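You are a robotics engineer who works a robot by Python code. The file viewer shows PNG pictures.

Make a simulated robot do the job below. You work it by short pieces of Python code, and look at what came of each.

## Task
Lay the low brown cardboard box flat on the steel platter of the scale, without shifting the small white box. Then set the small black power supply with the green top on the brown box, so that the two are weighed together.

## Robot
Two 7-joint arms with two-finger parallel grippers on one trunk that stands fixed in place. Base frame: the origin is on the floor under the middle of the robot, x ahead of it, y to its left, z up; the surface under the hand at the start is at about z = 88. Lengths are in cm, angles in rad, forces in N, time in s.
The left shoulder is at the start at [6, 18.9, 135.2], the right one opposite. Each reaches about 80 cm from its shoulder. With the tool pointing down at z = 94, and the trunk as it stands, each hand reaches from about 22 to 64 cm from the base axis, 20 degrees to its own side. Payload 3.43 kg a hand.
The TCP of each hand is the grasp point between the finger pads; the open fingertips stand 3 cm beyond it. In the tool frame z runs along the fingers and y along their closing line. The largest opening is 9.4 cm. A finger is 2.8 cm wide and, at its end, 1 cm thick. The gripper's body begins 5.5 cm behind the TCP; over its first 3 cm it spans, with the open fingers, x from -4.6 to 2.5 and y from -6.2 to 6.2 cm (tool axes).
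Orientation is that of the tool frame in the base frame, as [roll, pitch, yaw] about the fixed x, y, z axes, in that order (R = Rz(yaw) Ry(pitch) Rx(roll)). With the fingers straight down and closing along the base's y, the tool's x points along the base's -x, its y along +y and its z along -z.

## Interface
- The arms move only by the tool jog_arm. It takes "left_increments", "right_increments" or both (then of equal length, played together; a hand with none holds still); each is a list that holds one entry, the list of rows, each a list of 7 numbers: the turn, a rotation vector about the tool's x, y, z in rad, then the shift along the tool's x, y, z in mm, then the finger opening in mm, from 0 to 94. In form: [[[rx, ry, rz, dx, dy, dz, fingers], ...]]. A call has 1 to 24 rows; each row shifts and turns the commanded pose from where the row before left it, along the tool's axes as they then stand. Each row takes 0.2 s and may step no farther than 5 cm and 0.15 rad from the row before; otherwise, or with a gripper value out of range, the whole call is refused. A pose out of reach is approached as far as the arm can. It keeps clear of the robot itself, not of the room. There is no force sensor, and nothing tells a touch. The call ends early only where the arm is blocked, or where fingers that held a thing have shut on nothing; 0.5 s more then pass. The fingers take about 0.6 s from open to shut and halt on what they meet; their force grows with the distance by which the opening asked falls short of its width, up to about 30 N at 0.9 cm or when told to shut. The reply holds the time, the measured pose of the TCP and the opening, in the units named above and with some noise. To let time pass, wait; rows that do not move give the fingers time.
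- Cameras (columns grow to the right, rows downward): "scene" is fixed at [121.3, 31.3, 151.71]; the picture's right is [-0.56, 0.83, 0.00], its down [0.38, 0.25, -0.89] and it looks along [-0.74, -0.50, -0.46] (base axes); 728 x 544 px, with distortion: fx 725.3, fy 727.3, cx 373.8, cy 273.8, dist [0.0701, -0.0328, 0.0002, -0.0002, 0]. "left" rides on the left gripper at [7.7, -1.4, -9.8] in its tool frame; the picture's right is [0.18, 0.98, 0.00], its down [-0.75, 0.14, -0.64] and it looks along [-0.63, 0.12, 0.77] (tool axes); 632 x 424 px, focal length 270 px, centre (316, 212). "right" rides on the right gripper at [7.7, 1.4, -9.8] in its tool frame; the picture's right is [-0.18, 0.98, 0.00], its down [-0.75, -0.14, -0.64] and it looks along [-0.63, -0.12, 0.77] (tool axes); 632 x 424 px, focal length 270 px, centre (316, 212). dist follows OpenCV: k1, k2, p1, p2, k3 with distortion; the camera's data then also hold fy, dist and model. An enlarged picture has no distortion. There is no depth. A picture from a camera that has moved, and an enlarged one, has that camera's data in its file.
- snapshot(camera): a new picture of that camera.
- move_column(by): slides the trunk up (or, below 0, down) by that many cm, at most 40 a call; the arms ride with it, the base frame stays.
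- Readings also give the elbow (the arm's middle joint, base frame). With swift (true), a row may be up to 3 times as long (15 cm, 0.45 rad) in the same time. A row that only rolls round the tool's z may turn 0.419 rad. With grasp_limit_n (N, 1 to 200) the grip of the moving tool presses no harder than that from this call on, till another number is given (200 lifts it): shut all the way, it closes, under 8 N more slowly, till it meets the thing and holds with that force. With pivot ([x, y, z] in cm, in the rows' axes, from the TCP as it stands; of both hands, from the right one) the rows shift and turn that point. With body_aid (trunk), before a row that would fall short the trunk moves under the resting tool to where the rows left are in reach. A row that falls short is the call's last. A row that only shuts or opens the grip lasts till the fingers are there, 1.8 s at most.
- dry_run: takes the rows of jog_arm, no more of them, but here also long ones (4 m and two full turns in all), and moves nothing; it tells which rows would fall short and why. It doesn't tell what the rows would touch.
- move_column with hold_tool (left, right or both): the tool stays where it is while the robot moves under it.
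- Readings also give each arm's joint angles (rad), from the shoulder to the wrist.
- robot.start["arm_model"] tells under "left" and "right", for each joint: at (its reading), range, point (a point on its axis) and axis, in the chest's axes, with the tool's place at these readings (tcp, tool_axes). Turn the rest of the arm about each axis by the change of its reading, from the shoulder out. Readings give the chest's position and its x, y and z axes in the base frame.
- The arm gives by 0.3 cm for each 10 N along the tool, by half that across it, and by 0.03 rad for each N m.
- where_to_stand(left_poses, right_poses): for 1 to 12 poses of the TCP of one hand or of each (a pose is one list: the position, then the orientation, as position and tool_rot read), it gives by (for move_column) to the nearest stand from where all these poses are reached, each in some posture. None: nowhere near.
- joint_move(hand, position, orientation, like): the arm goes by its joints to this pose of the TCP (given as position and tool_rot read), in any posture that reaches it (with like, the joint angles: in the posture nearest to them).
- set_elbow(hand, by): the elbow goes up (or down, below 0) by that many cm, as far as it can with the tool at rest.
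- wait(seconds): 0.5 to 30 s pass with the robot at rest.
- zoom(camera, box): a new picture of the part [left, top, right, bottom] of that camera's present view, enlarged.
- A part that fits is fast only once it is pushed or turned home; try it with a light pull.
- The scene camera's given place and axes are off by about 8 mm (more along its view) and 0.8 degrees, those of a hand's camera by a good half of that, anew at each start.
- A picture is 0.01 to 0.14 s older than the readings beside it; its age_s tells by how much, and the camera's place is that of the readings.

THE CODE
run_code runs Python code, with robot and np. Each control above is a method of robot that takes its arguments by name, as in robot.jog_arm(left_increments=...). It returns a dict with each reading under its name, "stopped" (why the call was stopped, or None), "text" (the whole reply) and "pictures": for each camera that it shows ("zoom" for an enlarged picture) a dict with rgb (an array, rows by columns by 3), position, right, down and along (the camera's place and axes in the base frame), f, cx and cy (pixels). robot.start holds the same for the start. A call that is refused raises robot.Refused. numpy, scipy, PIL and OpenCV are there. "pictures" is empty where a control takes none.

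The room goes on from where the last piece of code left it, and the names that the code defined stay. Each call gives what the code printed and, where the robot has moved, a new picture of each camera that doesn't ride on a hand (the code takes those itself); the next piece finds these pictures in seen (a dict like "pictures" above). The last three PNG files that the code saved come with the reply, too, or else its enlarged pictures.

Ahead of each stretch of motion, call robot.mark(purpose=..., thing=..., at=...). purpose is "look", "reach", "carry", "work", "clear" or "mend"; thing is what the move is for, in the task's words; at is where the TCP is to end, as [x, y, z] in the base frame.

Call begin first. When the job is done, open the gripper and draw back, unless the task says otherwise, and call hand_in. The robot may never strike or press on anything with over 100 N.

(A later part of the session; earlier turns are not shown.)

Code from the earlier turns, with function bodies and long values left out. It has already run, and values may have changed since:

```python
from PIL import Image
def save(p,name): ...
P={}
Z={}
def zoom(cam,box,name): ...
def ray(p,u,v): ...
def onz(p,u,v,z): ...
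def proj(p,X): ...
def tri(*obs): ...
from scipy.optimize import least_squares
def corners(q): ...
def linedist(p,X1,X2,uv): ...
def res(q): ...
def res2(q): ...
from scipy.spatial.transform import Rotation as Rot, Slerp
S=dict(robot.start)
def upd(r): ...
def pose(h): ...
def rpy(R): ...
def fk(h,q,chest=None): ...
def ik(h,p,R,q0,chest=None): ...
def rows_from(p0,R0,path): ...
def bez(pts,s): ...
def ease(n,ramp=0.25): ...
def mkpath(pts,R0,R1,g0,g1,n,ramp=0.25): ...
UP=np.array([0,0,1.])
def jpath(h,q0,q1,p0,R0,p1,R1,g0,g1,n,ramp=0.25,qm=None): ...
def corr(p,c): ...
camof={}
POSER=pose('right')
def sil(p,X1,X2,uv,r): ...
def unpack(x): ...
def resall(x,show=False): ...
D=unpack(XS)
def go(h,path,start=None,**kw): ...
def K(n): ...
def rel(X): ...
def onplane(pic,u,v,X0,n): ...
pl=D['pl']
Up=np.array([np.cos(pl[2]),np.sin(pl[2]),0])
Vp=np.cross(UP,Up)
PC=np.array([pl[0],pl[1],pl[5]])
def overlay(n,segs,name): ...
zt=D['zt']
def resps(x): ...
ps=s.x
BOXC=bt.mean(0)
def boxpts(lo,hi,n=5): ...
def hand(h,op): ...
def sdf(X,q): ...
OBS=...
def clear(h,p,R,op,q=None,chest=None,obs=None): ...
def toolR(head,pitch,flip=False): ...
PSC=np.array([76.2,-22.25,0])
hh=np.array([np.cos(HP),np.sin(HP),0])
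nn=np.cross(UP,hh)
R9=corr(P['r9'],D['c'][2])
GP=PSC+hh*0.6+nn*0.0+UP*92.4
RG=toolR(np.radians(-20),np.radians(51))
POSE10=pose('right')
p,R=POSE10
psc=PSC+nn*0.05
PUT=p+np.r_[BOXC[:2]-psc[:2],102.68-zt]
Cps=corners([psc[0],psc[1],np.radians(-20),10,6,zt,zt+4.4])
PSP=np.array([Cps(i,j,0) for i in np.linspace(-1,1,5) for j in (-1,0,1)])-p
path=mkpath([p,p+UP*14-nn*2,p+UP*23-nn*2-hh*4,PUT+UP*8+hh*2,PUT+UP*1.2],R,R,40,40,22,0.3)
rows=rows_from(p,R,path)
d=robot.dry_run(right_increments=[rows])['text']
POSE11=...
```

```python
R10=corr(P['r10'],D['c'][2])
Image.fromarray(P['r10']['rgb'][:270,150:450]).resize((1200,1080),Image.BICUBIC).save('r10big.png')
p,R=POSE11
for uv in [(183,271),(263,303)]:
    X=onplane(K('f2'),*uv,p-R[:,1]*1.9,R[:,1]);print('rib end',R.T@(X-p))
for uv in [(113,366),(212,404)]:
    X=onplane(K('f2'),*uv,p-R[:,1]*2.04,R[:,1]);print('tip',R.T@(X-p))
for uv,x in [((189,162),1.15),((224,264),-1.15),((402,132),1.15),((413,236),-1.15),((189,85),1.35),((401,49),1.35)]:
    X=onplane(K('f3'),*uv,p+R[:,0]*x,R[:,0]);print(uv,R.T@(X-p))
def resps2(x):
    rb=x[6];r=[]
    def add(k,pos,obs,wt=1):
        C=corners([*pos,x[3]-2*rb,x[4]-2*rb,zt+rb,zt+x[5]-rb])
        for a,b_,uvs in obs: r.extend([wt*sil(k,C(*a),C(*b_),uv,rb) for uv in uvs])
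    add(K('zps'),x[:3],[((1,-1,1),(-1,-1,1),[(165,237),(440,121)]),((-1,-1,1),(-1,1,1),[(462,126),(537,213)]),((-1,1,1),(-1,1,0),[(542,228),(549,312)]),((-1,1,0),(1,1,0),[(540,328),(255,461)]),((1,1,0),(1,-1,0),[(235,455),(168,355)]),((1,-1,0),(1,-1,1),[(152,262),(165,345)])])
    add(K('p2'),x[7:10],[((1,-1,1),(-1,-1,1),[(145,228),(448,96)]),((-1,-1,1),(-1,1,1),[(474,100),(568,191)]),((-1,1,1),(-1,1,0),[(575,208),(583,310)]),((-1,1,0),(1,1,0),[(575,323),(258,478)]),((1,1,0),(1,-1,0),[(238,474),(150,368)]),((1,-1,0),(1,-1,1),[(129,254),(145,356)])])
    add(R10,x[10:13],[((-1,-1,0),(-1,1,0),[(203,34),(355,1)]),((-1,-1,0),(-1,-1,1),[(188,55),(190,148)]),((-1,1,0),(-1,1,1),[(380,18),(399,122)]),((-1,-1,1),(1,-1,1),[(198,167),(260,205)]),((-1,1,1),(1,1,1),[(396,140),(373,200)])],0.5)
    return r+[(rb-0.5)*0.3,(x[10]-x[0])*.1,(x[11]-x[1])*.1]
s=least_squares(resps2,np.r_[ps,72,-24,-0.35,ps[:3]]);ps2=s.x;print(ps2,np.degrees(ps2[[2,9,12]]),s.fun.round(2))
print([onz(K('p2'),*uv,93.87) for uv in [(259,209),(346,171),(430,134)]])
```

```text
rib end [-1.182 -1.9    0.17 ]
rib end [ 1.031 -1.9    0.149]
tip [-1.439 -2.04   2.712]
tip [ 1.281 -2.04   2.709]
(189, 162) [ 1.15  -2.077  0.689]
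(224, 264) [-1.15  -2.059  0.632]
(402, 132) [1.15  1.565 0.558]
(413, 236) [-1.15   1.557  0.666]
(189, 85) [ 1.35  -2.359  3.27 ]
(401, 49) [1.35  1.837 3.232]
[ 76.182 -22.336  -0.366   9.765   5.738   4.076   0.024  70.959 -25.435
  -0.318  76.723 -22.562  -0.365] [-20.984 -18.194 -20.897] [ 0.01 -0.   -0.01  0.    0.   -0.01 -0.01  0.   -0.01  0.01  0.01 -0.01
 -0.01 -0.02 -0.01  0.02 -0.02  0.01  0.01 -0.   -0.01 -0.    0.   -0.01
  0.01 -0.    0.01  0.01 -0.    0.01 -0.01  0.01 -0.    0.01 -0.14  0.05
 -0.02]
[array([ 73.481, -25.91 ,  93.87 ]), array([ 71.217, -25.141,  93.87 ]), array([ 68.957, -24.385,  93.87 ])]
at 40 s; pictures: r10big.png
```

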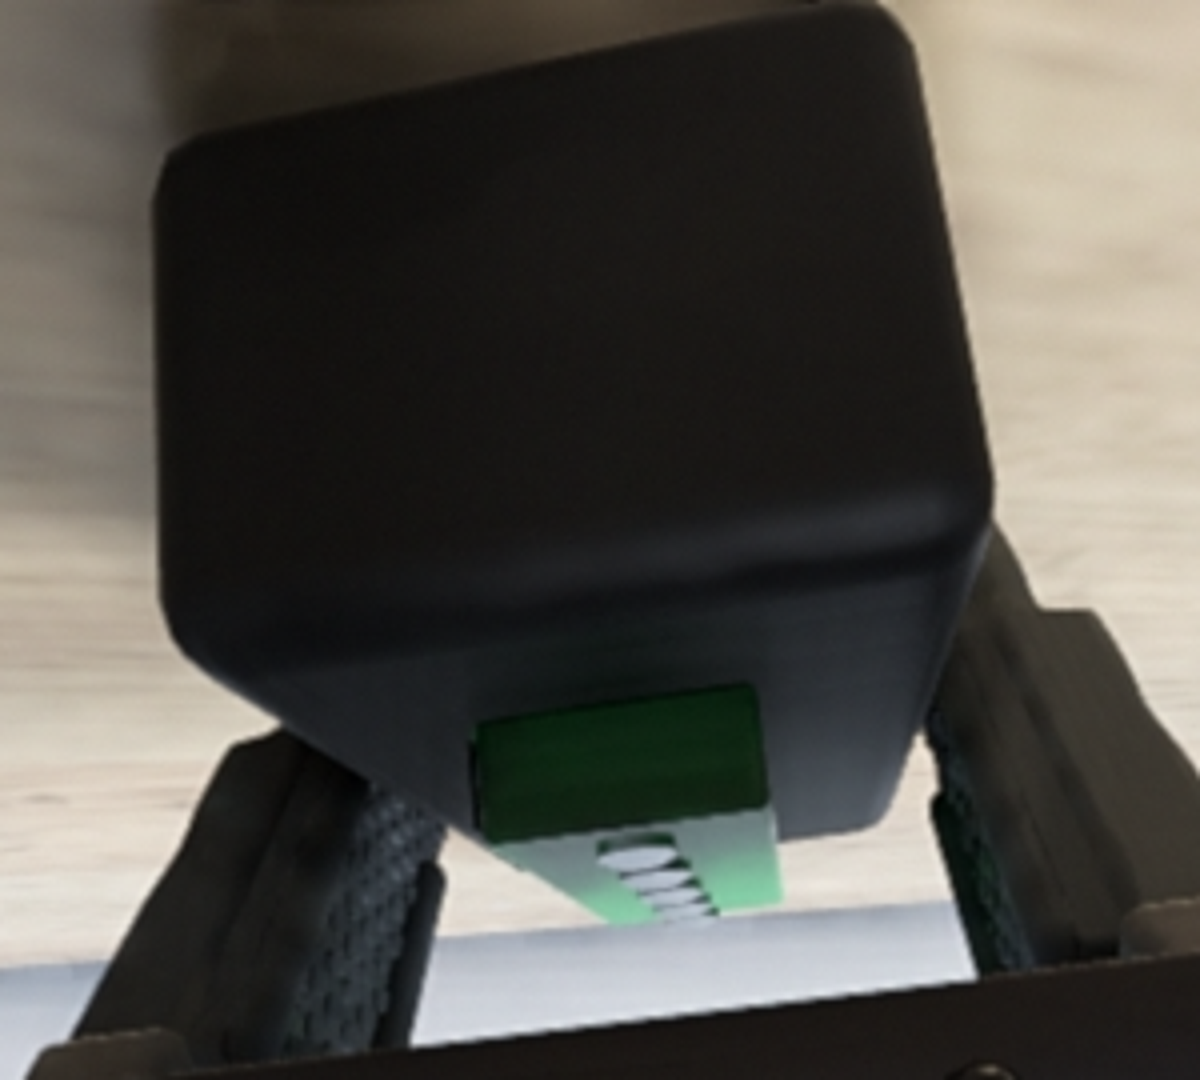

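```python
p,R=POSE11
for uv in [(401,49),(455,46),(470,80),(477,108),(510,114),(524,165),(545,205),(590,298)]:
    X=onplane(K('f3'),*uv,p+R[:,0]*1.2,R[:,0]);print(uv,R.T@(X-p)-[0,1.74,0.2])
R11=corr(P['r11'],D['c'][2])
for pic,uvs in [(R11,[(229.5,2),(229.5,92)]),(R9,[(103,2),(165,140)])]:
    for uv in uvs: print([((onz(pic,*uv,z)-PC)@Vp).round(2) for z in (93.6,94.8)],(onz(pic,*uv,94.8)-PC)@Up)
for uv in [(0,44),(0,57),(0,90),(300,14),(300,53)]: print(uv,[((onz(K('p2'),*uv,z)-PC)@Vp).round(2) for z in (93.55,94.8,95.05)])
PS2=np.array([71.2,-25.17,0]);H2=np.radians(-18.5);h2=np.array([np.cos(H2),np.sin(H2),0]);n2=np.cross(UP,h2)
print((PS2-PC)@Vp)
def fingers(op):
    o=op/20;f=np.r_[boxpts([-1.4,o,0.2],[1.4,o+1.0,3.04],6),boxpts([-1.4,o,-5],[1.4,o+1.55,0.3],12),boxpts([-1.35,o-0.2,-5],[1.35,o,0.5],8)]
    return np.r_[f,f*[1,-1,1]]
OB=dict(ps=[*PS2[:2],H2,10,6,88,92.4],plat=[*pl[:3],35,35,88,95.05])
for hd in (-18.5,-23,-27,-32):
  for pit in (60,65):
    for off in (-0.5,0,0.5,1,1.5):
        Rg=toolR(np.radians(hd),np.radians(pit));best=None
        for lat in np.arange(-0.5,1.6,0.05):
            g=PS2+h2*off+n2*lat+UP*93.4;X=fingers(80)@Rg.T+g
            c=[sdf(X,o).min() for o in OB.values()]
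            if best is None or min(c)>best[0]: best=(min(c),lat,g)
        wr=best[2]-Rg[:,2]*20.5
        print(hd,pit,off,round(best[0],2),round(best[1],2),'reach',np.linalg.norm(wr-[6.1,-18.9,112.2]).round(1))
```

```text
(401, 49) [1.2   0.115 3.358]
(455, 46) [1.2   1.118 3.081]
(470, 80) [1.2   1.152 1.642]
(477, 108) [1.2   1.095 0.65 ]
(510, 114) [1.2   1.553 0.297]
(524, 165) [ 1.2    1.439 -1.165]
(545, 205) [ 1.2    1.488 -2.159]
(590, 298) [ 1.2    1.537 -3.974]
[np.float64(17.68), np.float64(17.62)] 7.0415459947574695
[np.float64(17.63), np.float64(17.58)] 16.659332202893584
[np.float64(17.46), np.float64(17.92)] 3.750710241811576
[np.float64(17.32), np.float64(17.79)] 15.895905115937687
(0, 44) [np.float64(14.99), np.float64(16.78), np.float64(17.14)]
(0, 57) [np.float64(15.58), np.float64(17.36), np.float64(17.71)]
(0, 90) [np.float64(17.06), np.float64(18.81), np.float64(19.15)]
(300, 14) [np.float64(15.29), np.float64(17.07), np.float64(17.43)]
(300, 53) [np.float64(17.07), np.float64(18.81), np.float64(19.16)]
22.74228697497847
-18.5 60 -0.5 -0.11 1.0 reach 55.3
-18.5 60 0 -0.08 0.85 reach 55.7
-18.5 60 0.5 0.05 0.75 reach 56.2
-18.5 60 1 0.15 0.65 reach 56.6
-18.5 60 1.5 0.28 0.5 reach 57.1
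-18.5 65 -0.5 -0.02 1.0 reach 56.8
-18.5 65 0 0.0 0.8 reach 57.2
-18.5 65 0.5 0.11 0.65 reach 57.6
-18.5 65 1 0.2 0.6 reach 58.1
-18.5 65 1.5 0.32 0.45 reach 58.6
-23 60 -0.5 -0.11 1.0 reach 55.5
-23 60 0 -0.11 0.75 reach 55.9
-23 60 0.5 0.01 0.7 reach 56.4
-23 60 1 0.12 0.6 reach 56.8
-23 60 1.5 0.23 0.45 reach 57.3
-23 65 -0.5 -0.09 1.0 reach 57.0
-23 65 0 -0.02 0.8 reach 57.4
-23 65 0.5 0.06 0.65 reach 57.9
-23 65 1 0.16 0.55 reach 58.3
-23 65 1.5 0.26 0.4 reach 58.8
-27 60 -0.5 -0.12 0.95 reach 55.8
-27 60 0 -0.11 0.75 reach 56.2
-27 60 0.5 -0.03 0.65 reach 56.7
-27 60 1 0.08 0.5 reach 57.1
-27 60 1.5 0.22 0.4 reach 57.6
-27 65 -0.5 -0.13 0.9 reach 57.2
-27 65 0 -0.02 0.8 reach 57.7
-27 65 0.5 0.01 0.55 reach 58.1
-27 65 1 0.14 0.45 reach 58.5
-27 65 1.5 0.24 0.35 reach 59.0
-32 60 -0.5 -0.15 0.85 reach 56.2
-32 60 0 -0.11 0.65 reach 56.6
-32 60 0.5 -0.06 0.5 reach 57.1
-32 60 1 0.07 0.4 reach 57.5
-32 60 1.5 0.18 0.3 reach 57.9
-32 65 -0.5 -0.17 0.8 reach 57.5
-32 65 0 -0.03 0.7 reach 58.0
-32 65 0.5 -0.02 0.5 reach 58.4
-32 65 1 0.11 0.35 reach 58.8
-32 65 1.5 0.21 0.25 reach 59.3
at 40 s; pictures: none, as the robot has not moved
```

```python
RG2=toolR(H2,np.radians(61))
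ENT=PS2+h2*2.3+n2*0.3+UP*93.9;G2=PS2+h2*1.0+n2*0.1+UP*93.35
for g,op in [(ENT+UP*2,80),(ENT+UP*1,80),(ENT,80),((ENT+G2)/2,73),(G2,66),(G2,60)]:
    X=fingers(op)@RG2.T+g;print([round(sdf(X,o).min(),2) for o in OB.values()],clear('right',g,RG2,op))
p,R=pose('right');HOV=ENT+UP*5
path=mkpath([p,HOV+UP*4,HOV],R,RG2,40,80,8,0.4)
path=[(a,b_,min(80,40+14*(i+1))) for i,(a,b_,_) in enumerate(path)]
print([min(v[1] for v in clear('right',a,b_,g).values()) for a,b_,g in path])
d=robot.dry_run(right_increments=[rows_from(p,R,path+[(ENT,RG2,80),(G2,RG2,66)])])['text'];print(d)
if 'every row' in d:
    robot.mark(purpose='mend',thing='small black power supply with the green top',at=list(map(float,G2)))
    r=go('right',path)
    POSE12=pose('right')
    P['r12']=robot.snapshot(camera='right')['pictures']['right'];save(P['r12'],'r12.png')
    zoom('scene',[130,360,310,495],'s15');camof['s15']=0
    zoom('right',[170,0,470,200],'d1');camof['d1']=2
```

```text
[np.float64(0.72), np.float64(1.05)] {'white': ('body', 4.8), 'plat': ('fing', 1.2), 'brown': ('body', 5.3), 'table': ('fing', 4.5), 'tower': ('wrist', 32.7)}
[np.float64(0.7), np.float64(0.81)] {'white': ('body', 4.7), 'plat': ('fing', 0.9), 'brown': ('body', 5.2), 'table': ('fing', 3.5), 'tower': ('wrist', 32.7)}
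[np.float64(0.65), np.float64(0.58)] {'white': ('body', 4.7), 'plat': ('fing', 0.7), 'brown': ('body', 5.2), 'table': ('fing', 2.5), 'tower': ('wrist', 32.7)}
[np.float64(0.28), np.float64(0.43)] {'white': ('body', 4.8), 'plat': ('fing', 0.6), 'brown': ('body', 4.8), 'table': ('fing', 2.2), 'tower': ('wrist', 32.4)}
[np.float64(0.0), np.float64(0.33)] {'white': ('body', 4.9), 'plat': ('fing', 0.6), 'brown': ('body', 4.4), 'table': ('fing', 1.9), 'tower': ('wrist', 32.1)}
[np.float64(-0.14), np.float64(0.58)] {'white': ('body', 4.9), 'plat': ('fing', 0.8), 'brown': ('body', 4.4), 'table': ('fing', 1.9), 'tower': ('wrist', 32.1)}
[7.5, 7.0, 6.6, 5.4, 3.7, 2.5, 1.9, 1.8]
every row is in reach
stopped None t 41.9 [ 73.37 -25.78  98.92] err [-0.106 -0.165  0.02 ] [ 0.001 -0.004 -0.002] open 8.01 [0.065, 1.23, -0.089, 0.703, -0.171, 0.806, 0.349]
s15 (543, 728, 3) {'position': array([121.3 ,  31.3 , 151.71]), 'right': array([-0.557,  0.83 ,  0.   ]), 'down': array([ 0.38 ,  0.255, -0.889]), 'along': array([-0.739, -0.496, -0.457]), 'f': 2940.7, 'cx': 982.5, 'cy': -345.5, 'age_s': 0.084}
d1 (424, 632, 3) {'position': array([ 63.1 , -20.81, 103.6 ]), 'right': array([0.467, 0.879, 0.092]), 'down': array([ 0.281, -0.247,  0.927]), 'along': array([ 0.838, -0.407, -0.362]), 'f': 569.3, 'cx': 307.6, 'cy': 446.6, 'age_s': 0.04}
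at 42 s; pictures: scene, r12.png, s15.png, d1.png
```

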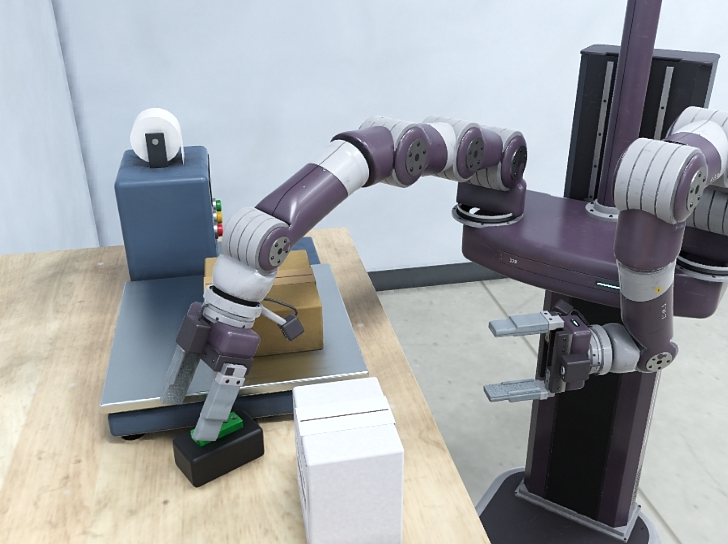

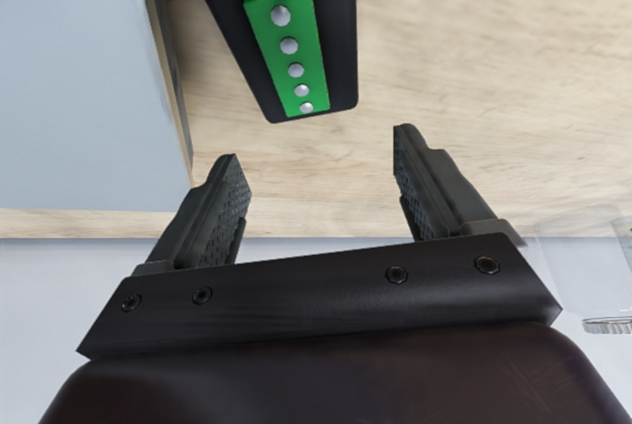

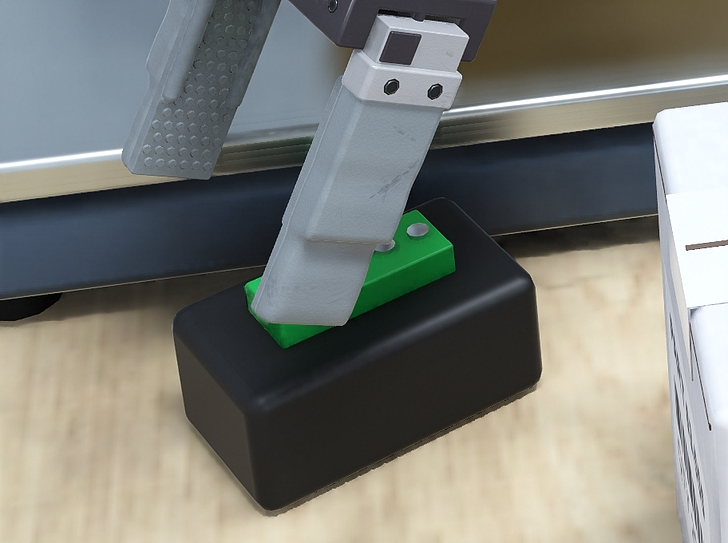

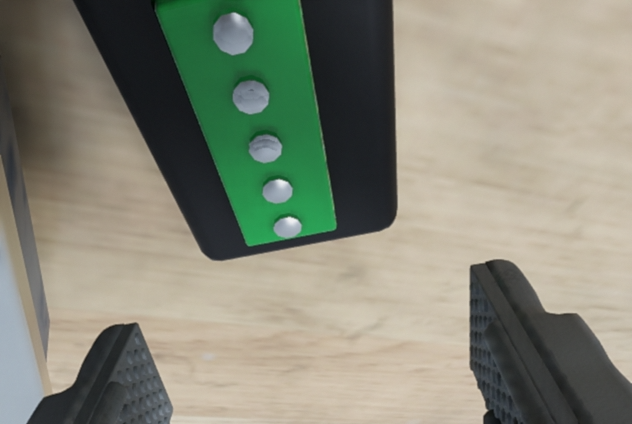

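```python
p,R=POSE12
# camera pose tied to the same pose reading used for the rows
def handcam(n,PO,ref='fr',refpose=POSER):
    k=K(ref);T=PO[1]@refpose[1].T;q=dict(Z[n]);q['position']=PO[0]+T@(k['position']-refpose[0])
    for a in('right','down','along'):q[a]=T@k[a]
    return q
for k in (K('d1'),handcam('d1',POSE12)):
    print(k['position'])
    for a,b_ in [((287,226),(259,209)),((265,148),(346,171)),((233,33),(430,134))]:
        X,e=tri((k,*a),(K('p2'),*b_));print(X,np.array(e),round((X-PS2)@h2,2),round((X-PS2)@n2,2))
    print('platter',[(uv,round((onz(k,*uv,z)-PC)@Vp,2)) for uv,z in [((1,160),93.3),((51,385),93.3),((1,222),94.85),((43,392),94.85)]])
    print(proj(k,p+R@np.array([1.35,4.05,3.04])),proj(k,p+R@np.array([1.35,-4.05,3.04])))
print([proj(K('s15'),p+R@np.array([i*1.35,-4.05,3.04])) for i in (-1,1)])
```

```text
[ 63.551 -21.135 103.8  ]
[ 73.429 -25.946  93.8  ] [0.025 0.025] 2.36 -0.03
[ 71.198 -25.168  93.85 ] [0.005 0.005] -0.0 0.0
[ 68.972 -24.396  93.888] [0.022 0.022] -2.36 0.03
platter [((1, 160), np.float64(17.54)), ((51, 385), np.float64(17.55)), ((1, 222), np.float64(17.67)), ((43, 392), np.float64(17.65))]
[475.821 261.518] [136.828 321.202]
[ 63.344 -20.946 103.967]
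[ 73.414 -25.91   93.765] [0.076 0.076] 2.33 0.0
[ 71.164 -25.137  93.797] [0.057 0.057] -0.04 0.02
[ 68.91  -24.37   93.814] [0.055 0.055] -2.43 0.03
platter [((1, 160), np.float64(17.45)), ((51, 385), np.float64(17.47)), ((1, 222), np.float64(17.58)), ((43, 392), np.float64(17.57))]
[469.095 265.037] [138.111 322.588]
[array([133.107, 179.213]), array([210.127, 184.818])]
at 42 s; pictures: none, as the robot has not moved
```

```python
p,R=pose('right');G2=PS2+h2*1.1+n2*0.2+UP*93.35
path=mkpath([p,ENT+UP*3,ENT],R,RG2,80,80,5,0.3)
path+=[(ENT+(G2-ENT)*s_-UP*dz,RG2,g) for s_,dz,g in [(0.25,0.25,72),(0.7,0.12,67),(1,0,65)]]+[(G2,RG2,0),(G2,RG2,0)]
r=go('right',path)
POSE13=pose('right')
P['r13']=robot.snapshot(camera='right')['pictures']['right'];save(P['r13'],'r13.png')
zoom('scene',[130,360,310,495],'s16');camof['s16']=0
```

```text
stopped None t 44.6 [ 72.27 -25.21  93.48] err [-0.037  0.119  0.13 ] [-0.     0.004  0.006] open 5.97 [0.058, 1.21, 0.002, 0.803, -0.209, 0.648, 0.398]
s16 (543, 728, 3) {'position': array([121.3 ,  31.3 , 151.71]), 'right': array([-0.557,  0.83 ,  0.   ]), 'down': array([ 0.38 ,  0.255, -0.889]), 'along': array([-0.739, -0.496, -0.457]), 'f': 2940.7, 'cx': 982.5, 'cy': -345.5, 'age_s': 0.07}
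at 45 s; pictures: scene, r13.png, s16.png
```

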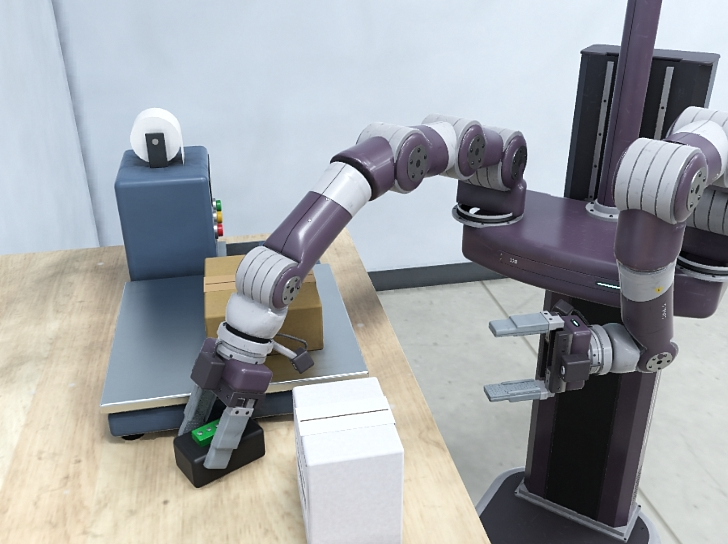

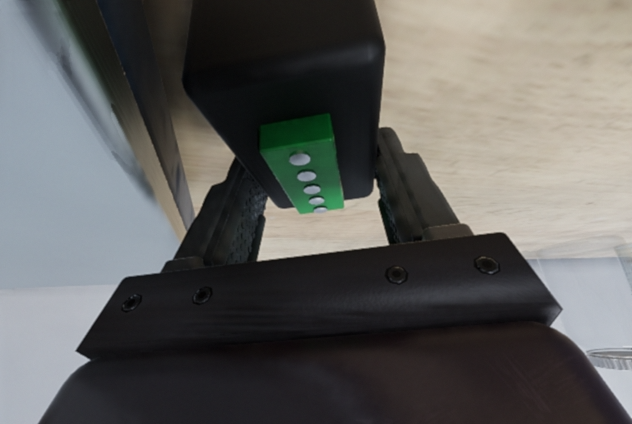

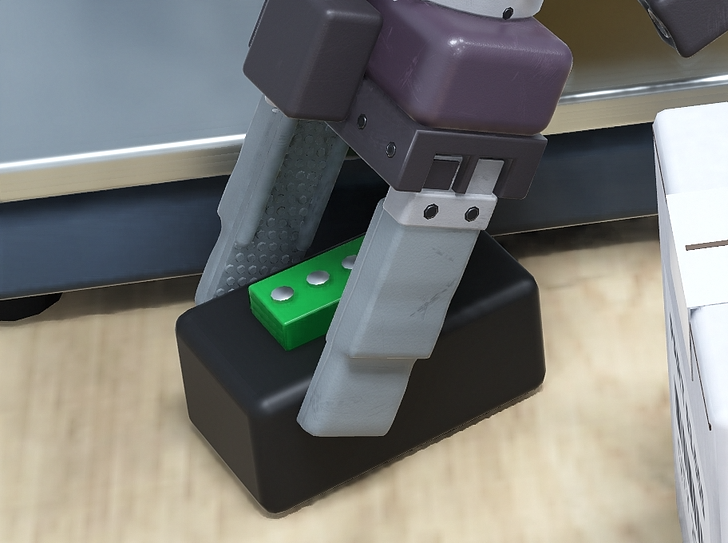

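```python
p,R=POSE13
psc=PS2+n2*0.2
PUT=p+np.r_[BOXC[:2]-psc[:2],102.68-zt];print(PUT)
robot.mark(purpose='carry',thing='small black power supply with the green top',at=list(map(float,PUT)))
r=go('right',mkpath([p,p+UP*0.7+Vp*0.8,p+UP*2.2+Vp*1.1],R,R,0,0,5,0.4))
def green(im):
    im=im.astype(int);m=(im[...,1]>im[...,0]+35)&(im[...,1]>im[...,2]+20);m[:,:230]=0;m[:,365:]=0;ys,xs=np.nonzero(m);return len(xs),xs.mean().round(2),ys.mean().round(2),ys.min(),ys.max()
P['r14']=robot.snapshot(camera='right')['pictures']['right'];save(P['r14'],'r14.png')
zoom('scene',[130,360,310,495],'s17')
rr=robot.snapshot(camera='right');P['r15']=rr['pictures']['right']
for n in('r13','r14','r15'):print(green(P[n]['rgb']))
```

```text
[ 52.084 -34.985 108.066]
stopped None t 46.1 [ 73.05 -24.45  95.43] err [-0.001 -0.015 -0.25 ] [-0.001  0.002  0.   ] open 5.97 [0.042, 1.229, -0.037, 0.744, -0.201, 0.728, 0.393]
s17 (543, 728, 3) {'position': array([121.3 ,  31.3 , 151.71]), 'right': array([-0.557,  0.83 ,  0.   ]), 'down': array([ 0.38 ,  0.255, -0.889]), 'along': array([-0.739, -0.496, -0.457]), 'f': 2940.7, 'cx': 982.5, 'cy': -345.5, 'age_s': 0.114}
(4820, np.float64(304.72), np.float64(159.51), np.int64(114), np.int64(213))
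(5084, np.float64(303.86), np.float64(158.85), np.int64(114), np.int64(213))
(5132, np.float64(303.87), np.float64(158.95), np.int64(114), np.int64(213))
at 46 s; pictures: scene, r14.png, s17.png
```

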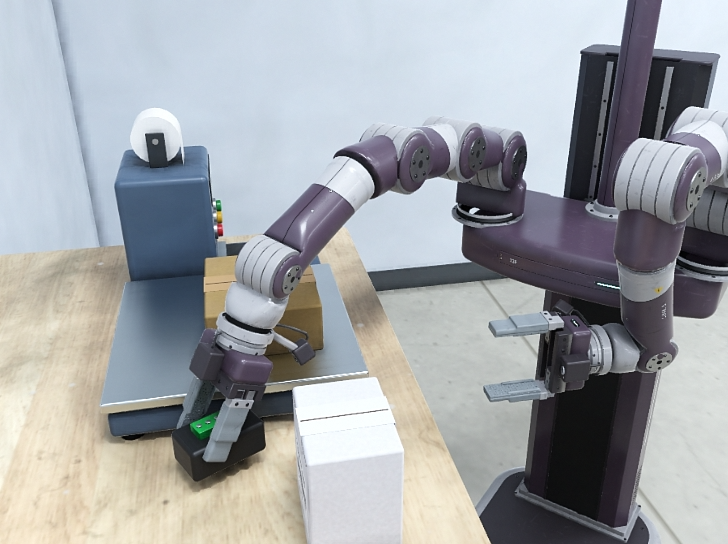

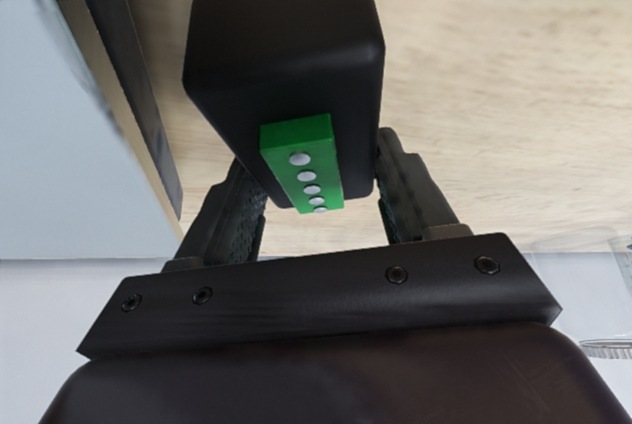

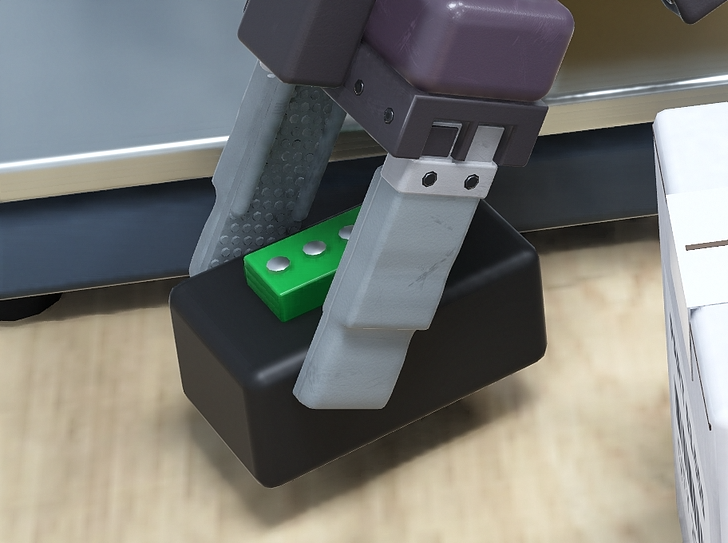

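```python
p,R=pose('right');R13=POSE13[1]
Cps=corners([psc[0],psc[1],H2,10,6,zt,zt+4.4]);PSP=np.array([Cps(i,j,k) for i in np.linspace(-1,1,5) for j in (-1,0,1) for k in (0,1)])-POSE13[0]
path=mkpath([p,p+UP*11,p+UP*20-h2*5,PUT+UP*6+h2*2,PUT+UP*1.2],R,R13,0,0,22,0.35)
print([min(v[1] for v in clear('right',a,b_,60).values()) for a,b_,_ in path])
cl=[round(float(min(sdf(PSP+a,o).min() for k,o in OBS.items() if k!='table')),1) for a,_,_ in path];print(cl)
rows=rows_from(p,R,path);print(np.linalg.norm(np.array(rows)[:,3:6],axis=1).round())
d=robot.dry_run(right_increments=[rows])['text'];print(d)
if 'every row' in d and min(cl)>0.9:
    r=go('right',path)
    POSE16=pose('right')
    P['r16']=robot.snapshot(camera='right')['pictures']['right'];save(P['r16'],'r16.png');print(green(P['r16']['rgb']))
    zoom('scene',[180,200,340,320],'s18');camof['s18']=0
```

```text
[2.6, 2.6, 3.0, 3.2, 4.0, 5.5, 6.6, 6.9, 6.1, 5.6, 5.5, 5.9, 6.4, 6.5, 6.4, 6.0, 5.5, 4.8, 4.2, 3.7, 3.3, 3.2]
[1.6, 1.6, 1.5, 1.4, 1.5, 3.0, 4.9, 5.2, 3.9, 3.0, 3.1, 3.9, 4.3, 4.5, 4.3, 4.0, 3.4, 2.8, 2.2, 1.6, 1.3, 1.2]
[ 3.  8. 13. 17. 20. 21. 22. 22. 22. 22. 22. 23. 23. 23. 23. 21. 18. 14.
 10.  7.  4.  1.]
every row is in reach
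stopped None t 50.8 [ 52.06 -35.1  109.2 ] err [-0.024 -0.115 -0.066] [ 0.002 -0.002  0.003] open 5.97 [0.34, 0.278, 0.187, 1.719, 0.021, 0.456, -0.04]
(5275, np.float64(303.58), np.float64(158.73), np.int64(113), np.int64(213))
s18 (543, 728, 3) {'position': array([121.3 ,  31.3 , 151.71]), 'right': array([-0.557,  0.83 ,  0.   ]), 'down': array([ 0.38 ,  0.255, -0.889]), 'along': array([-0.739, -0.496, -0.457]), 'f': 3292.0, 'cx': 878.1, 'cy': 333.8, 'age_s': 0.112}
at 51 s; pictures: scene, r16.png, s18.png
```

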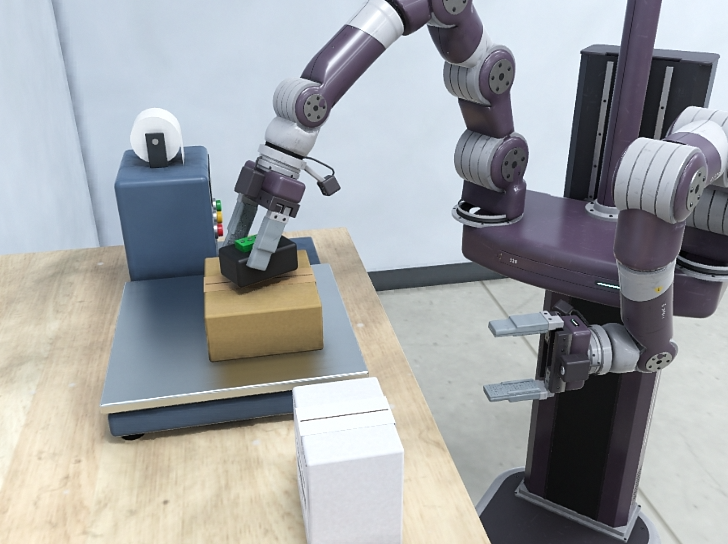

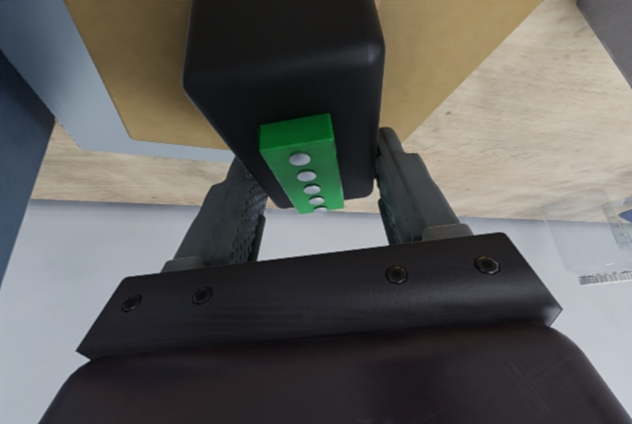

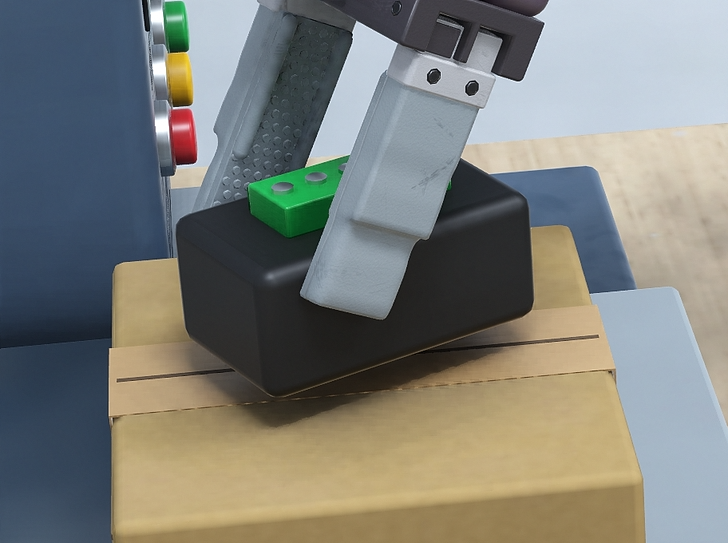

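```python
R16=corr(P['r16'],D['c'][2])
Xc,e=tri((R16,130,139.5),(K('s18'),112,262));print(Xc,e)
Xs,e=tri((R16,320,209),(K('s18'),283,187));print(Xs,e)
gap=(Xs[2]-(93.83-zt))-Xc[2];print('gap',gap)
p,R=pose('right');dz=float(np.clip((gap+p[2]-PUT[2])/2+0.08,0.9,1.5));print(dz)
r=go('right',mkpath([p,p-UP*dz],R,R,0,0,4,0.5))
zoom('scene',[180,200,340,320],'s19')
P['r17']=robot.snapshot(camera='right')['pictures']['right'];save(P['r17'],'r17.png');print(green(P['r17']['rgb']))
```

```text
[ 49.932 -47.034 102.549] [np.float64(0.08649711665963282), np.float64(0.08649711665962899)]
[ 53.127 -35.516 109.412] [np.float64(0.06607570122419842), np.float64(0.06607570122422625)]
gap 1.12674477100542
1.2101891120786608
stopped None t 51.9 [ 52.03 -34.91 108.22] err [-0.03  0.19  0.23] [0. 0. 0.] open 5.97 [0.339, 0.286, 0.202, 1.73, 0.023, 0.419, -0.04]
s19 (543, 728, 3) {'position': array([121.3 ,  31.3 , 151.71]), 'right': array([-0.557,  0.83 ,  0.   ]), 'down': array([ 0.38 ,  0.255, -0.889]), 'along': array([-0.739, -0.496, -0.457]), 'f': 3292.0, 'cx': 878.1, 'cy': 333.8, 'age_s': 0.091}
(5410, np.float64(303.66), np.float64(158.89), np.int64(113), np.int64(213))
at 52 s; pictures: scene, s19.png, r17.png
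```

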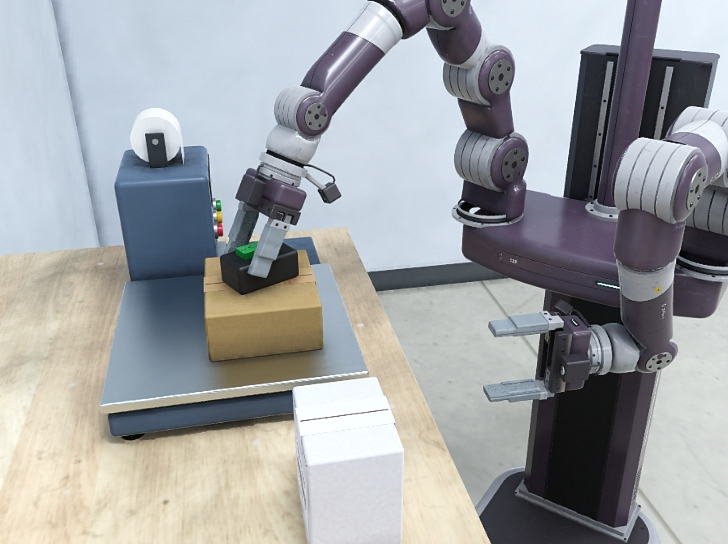

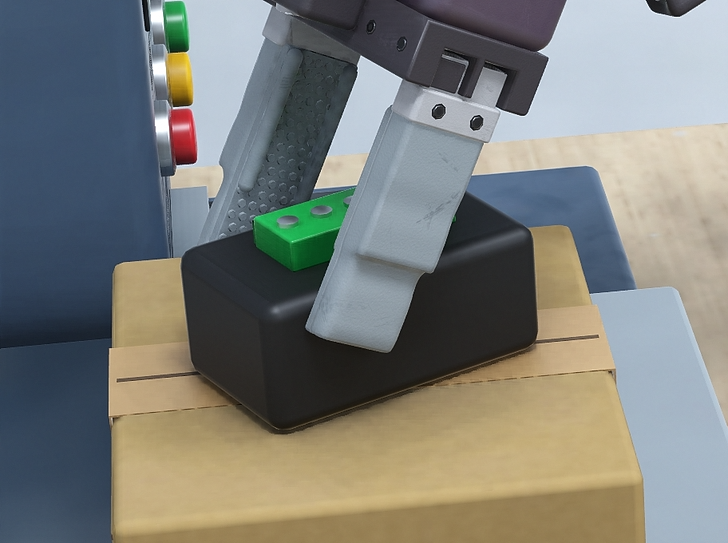

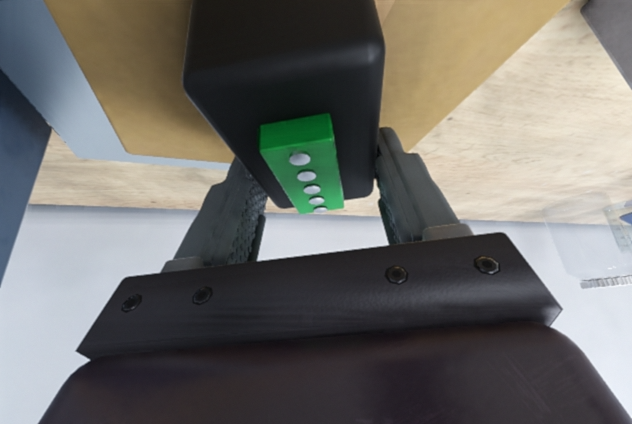

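```python
R0c=corr(P['right'],D['c'][2])
red,e=tri((R0c,121,159),(K('s18'),192,135));print(red,e)
dpts=[onplane(R0c,*uv,red+Up*1.3,Up) for uv in [(0,165),(95,195)]];print(dpts)
p,R=pose('right');q0=np.array(S['right_joint angles'])
Z['r17']=P['r17']
for tgt,hd,pit in [((43,-32,119),-19,61),((42,-33,118),-35,61),((40,-33,117),-38,61),((39,-33,117),-42,64)]:
    Rt=toolR(np.radians(hd),np.radians(pit));k=handcam('r17',(np.array(tgt,float),Rt))
    pth=mkpath([p,p-R[:,2]*4+UP*3,tgt],R,Rt,90,90,10,0.35)
    print(tgt,hd,[proj(k,X).round() for X in dpts],ik('right',np.array(tgt),Rt,q0)[0],robot.dry_run(right_increments=[rows_from(p,R,pth)])['text'])
```

```text
[ 37.288 -55.677 100.878] [np.float64(0.10744992321198298), np.float64(0.10744992321199316)]
[array([ 32.557, -62.201, 108.656]), array([ 38.622, -56.185, 107.498])]
(43, -32, 119) -19 [array([-125.,  132.]), array([ 28., 133.])] [ 0.344 -0.069  0.102  1.92   0.01   0.684 -0.018] every row is in reach
(42, -33, 118) -35 [array([ 39., 191.]), array([127., 175.])] [ 0.294 -0.083  0.131  1.938 -0.241  0.685  0.468] every row is in reach
(40, -33, 117) -38 [array([ 81., 209.]), array([160., 192.])] [ 0.297 -0.14   0.156  2.01  -0.287  0.659  0.553] every row is in reach
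(39, -33, 117) -42 [array([116., 222.]), array([186., 205.])] [ 0.299 -0.132  0.141  1.999 -0.278  0.736  0.603] every row is in reach
at 52 s; pictures: scene
```

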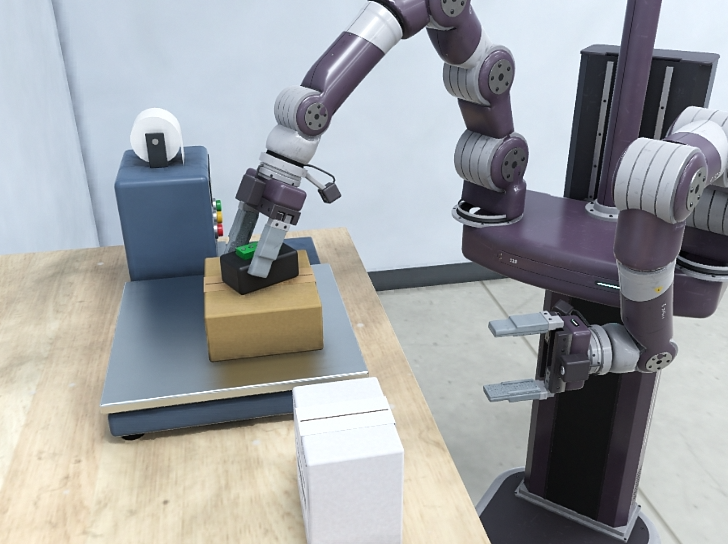

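```python
tgt=np.array([40,-31.5,119.]);Rt=toolR(np.radians(-34),np.radians(61))
sl=Slerp([0,1],Rot.from_matrix([R,Rt]))
pth=[(p,R,90)]+[(bez([p,p-R[:,2]*5+UP*3,tgt],s_),sl(float(np.clip((s_-0.2)/0.8,0,1))).as_matrix(),90) for s_ in ease(10,0.35)]
robot.mark(purpose='clear',thing='small black power supply with the green top',at=list(map(float,tgt)))
r=go('right',pth)
P['r18']=robot.snapshot(camera='right')['pictures']['right'];save(P['r18'],'r18.png')
zoom('right',[20,125,180,235],'disp')
zoom('scene',[90,200,440,544],'s20');camof['s20']=0
a=P['scene']['rgb'].astype(float).mean(2);b_=robot.snapshot(camera='scene')['pictures']['scene']['rgb'].astype(float)
for im in (P['scene']['rgb'].astype(float),b_):
    print([(np.nonzero((im[y,280:430,2]-im[y,280:430,0])>-12)[0][[0,-1]]+280).tolist() for y in (500,520,540)])
```

```text
stopped None t 54.8 [ 40.11 -31.68 118.88] err [ 0.11 -0.18 -0.12] [ 0.003 -0.002 -0.004] open 8.95 [0.271, -0.168, 0.126, 1.998, -0.239, 0.71, 0.475]
disp (424, 632, 3) {'position': array([ 31.36, -24.05, 123.57]), 'right': array([0.687, 0.72 , 0.093]), 'down': array([ 0.204, -0.315,  0.927]), 'along': array([ 0.697, -0.618, -0.363]), 'f': 1041.7, 'cx': 1148.6, 'cy': 335.3, 'age_s': 0.035}
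s20 (543, 728, 3) {'position': array([121.3 ,  31.3 , 151.71]), 'right': array([-0.557,  0.83 ,  0.   ]), 'down': array([ 0.38 ,  0.255, -0.889]), 'along': array([-0.739, -0.496, -0.457]), 'f': 1156.7, 'cx': 535.1, 'cy': 117.1, 'age_s': 0.112}
[[300, 402], [303, 401], [306, 401]]
[[301, 402], [304, 401], [307, 401]]
at 55 s; pictures: scene, r18.png, disp.png, s20.png
```

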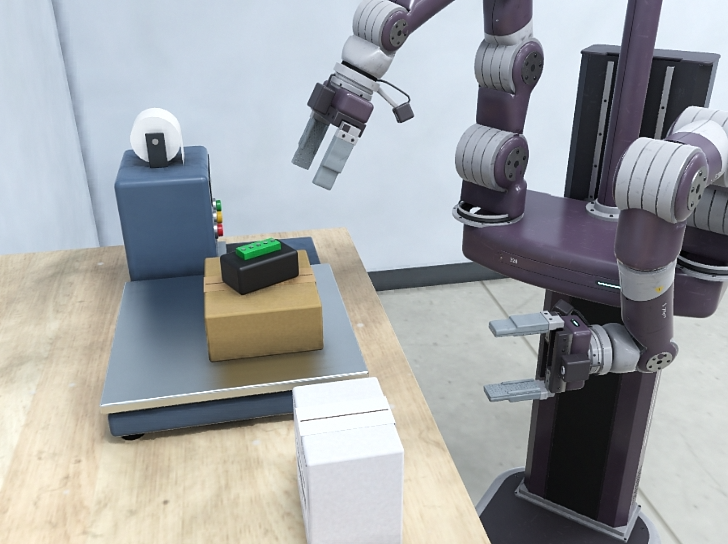

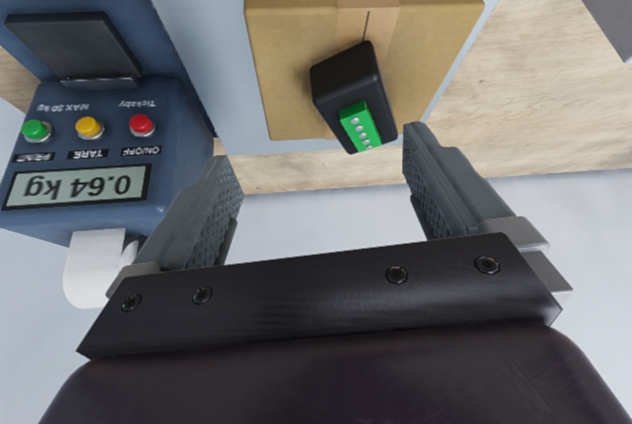

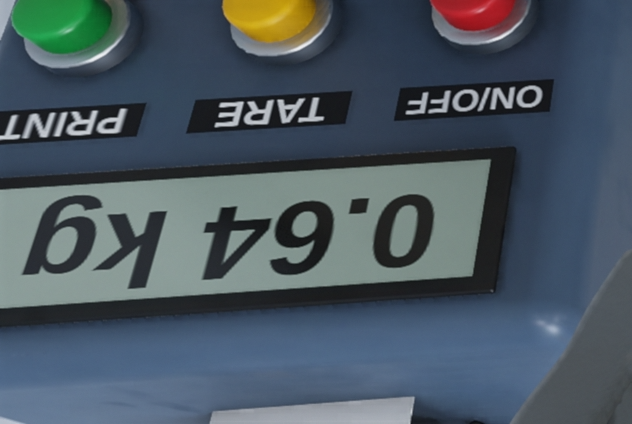

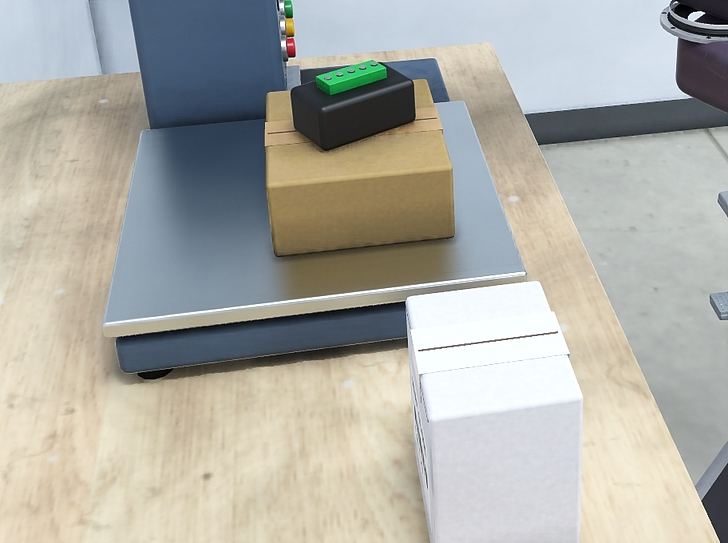

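Request:
hand_in()

```text
Handed in.
```

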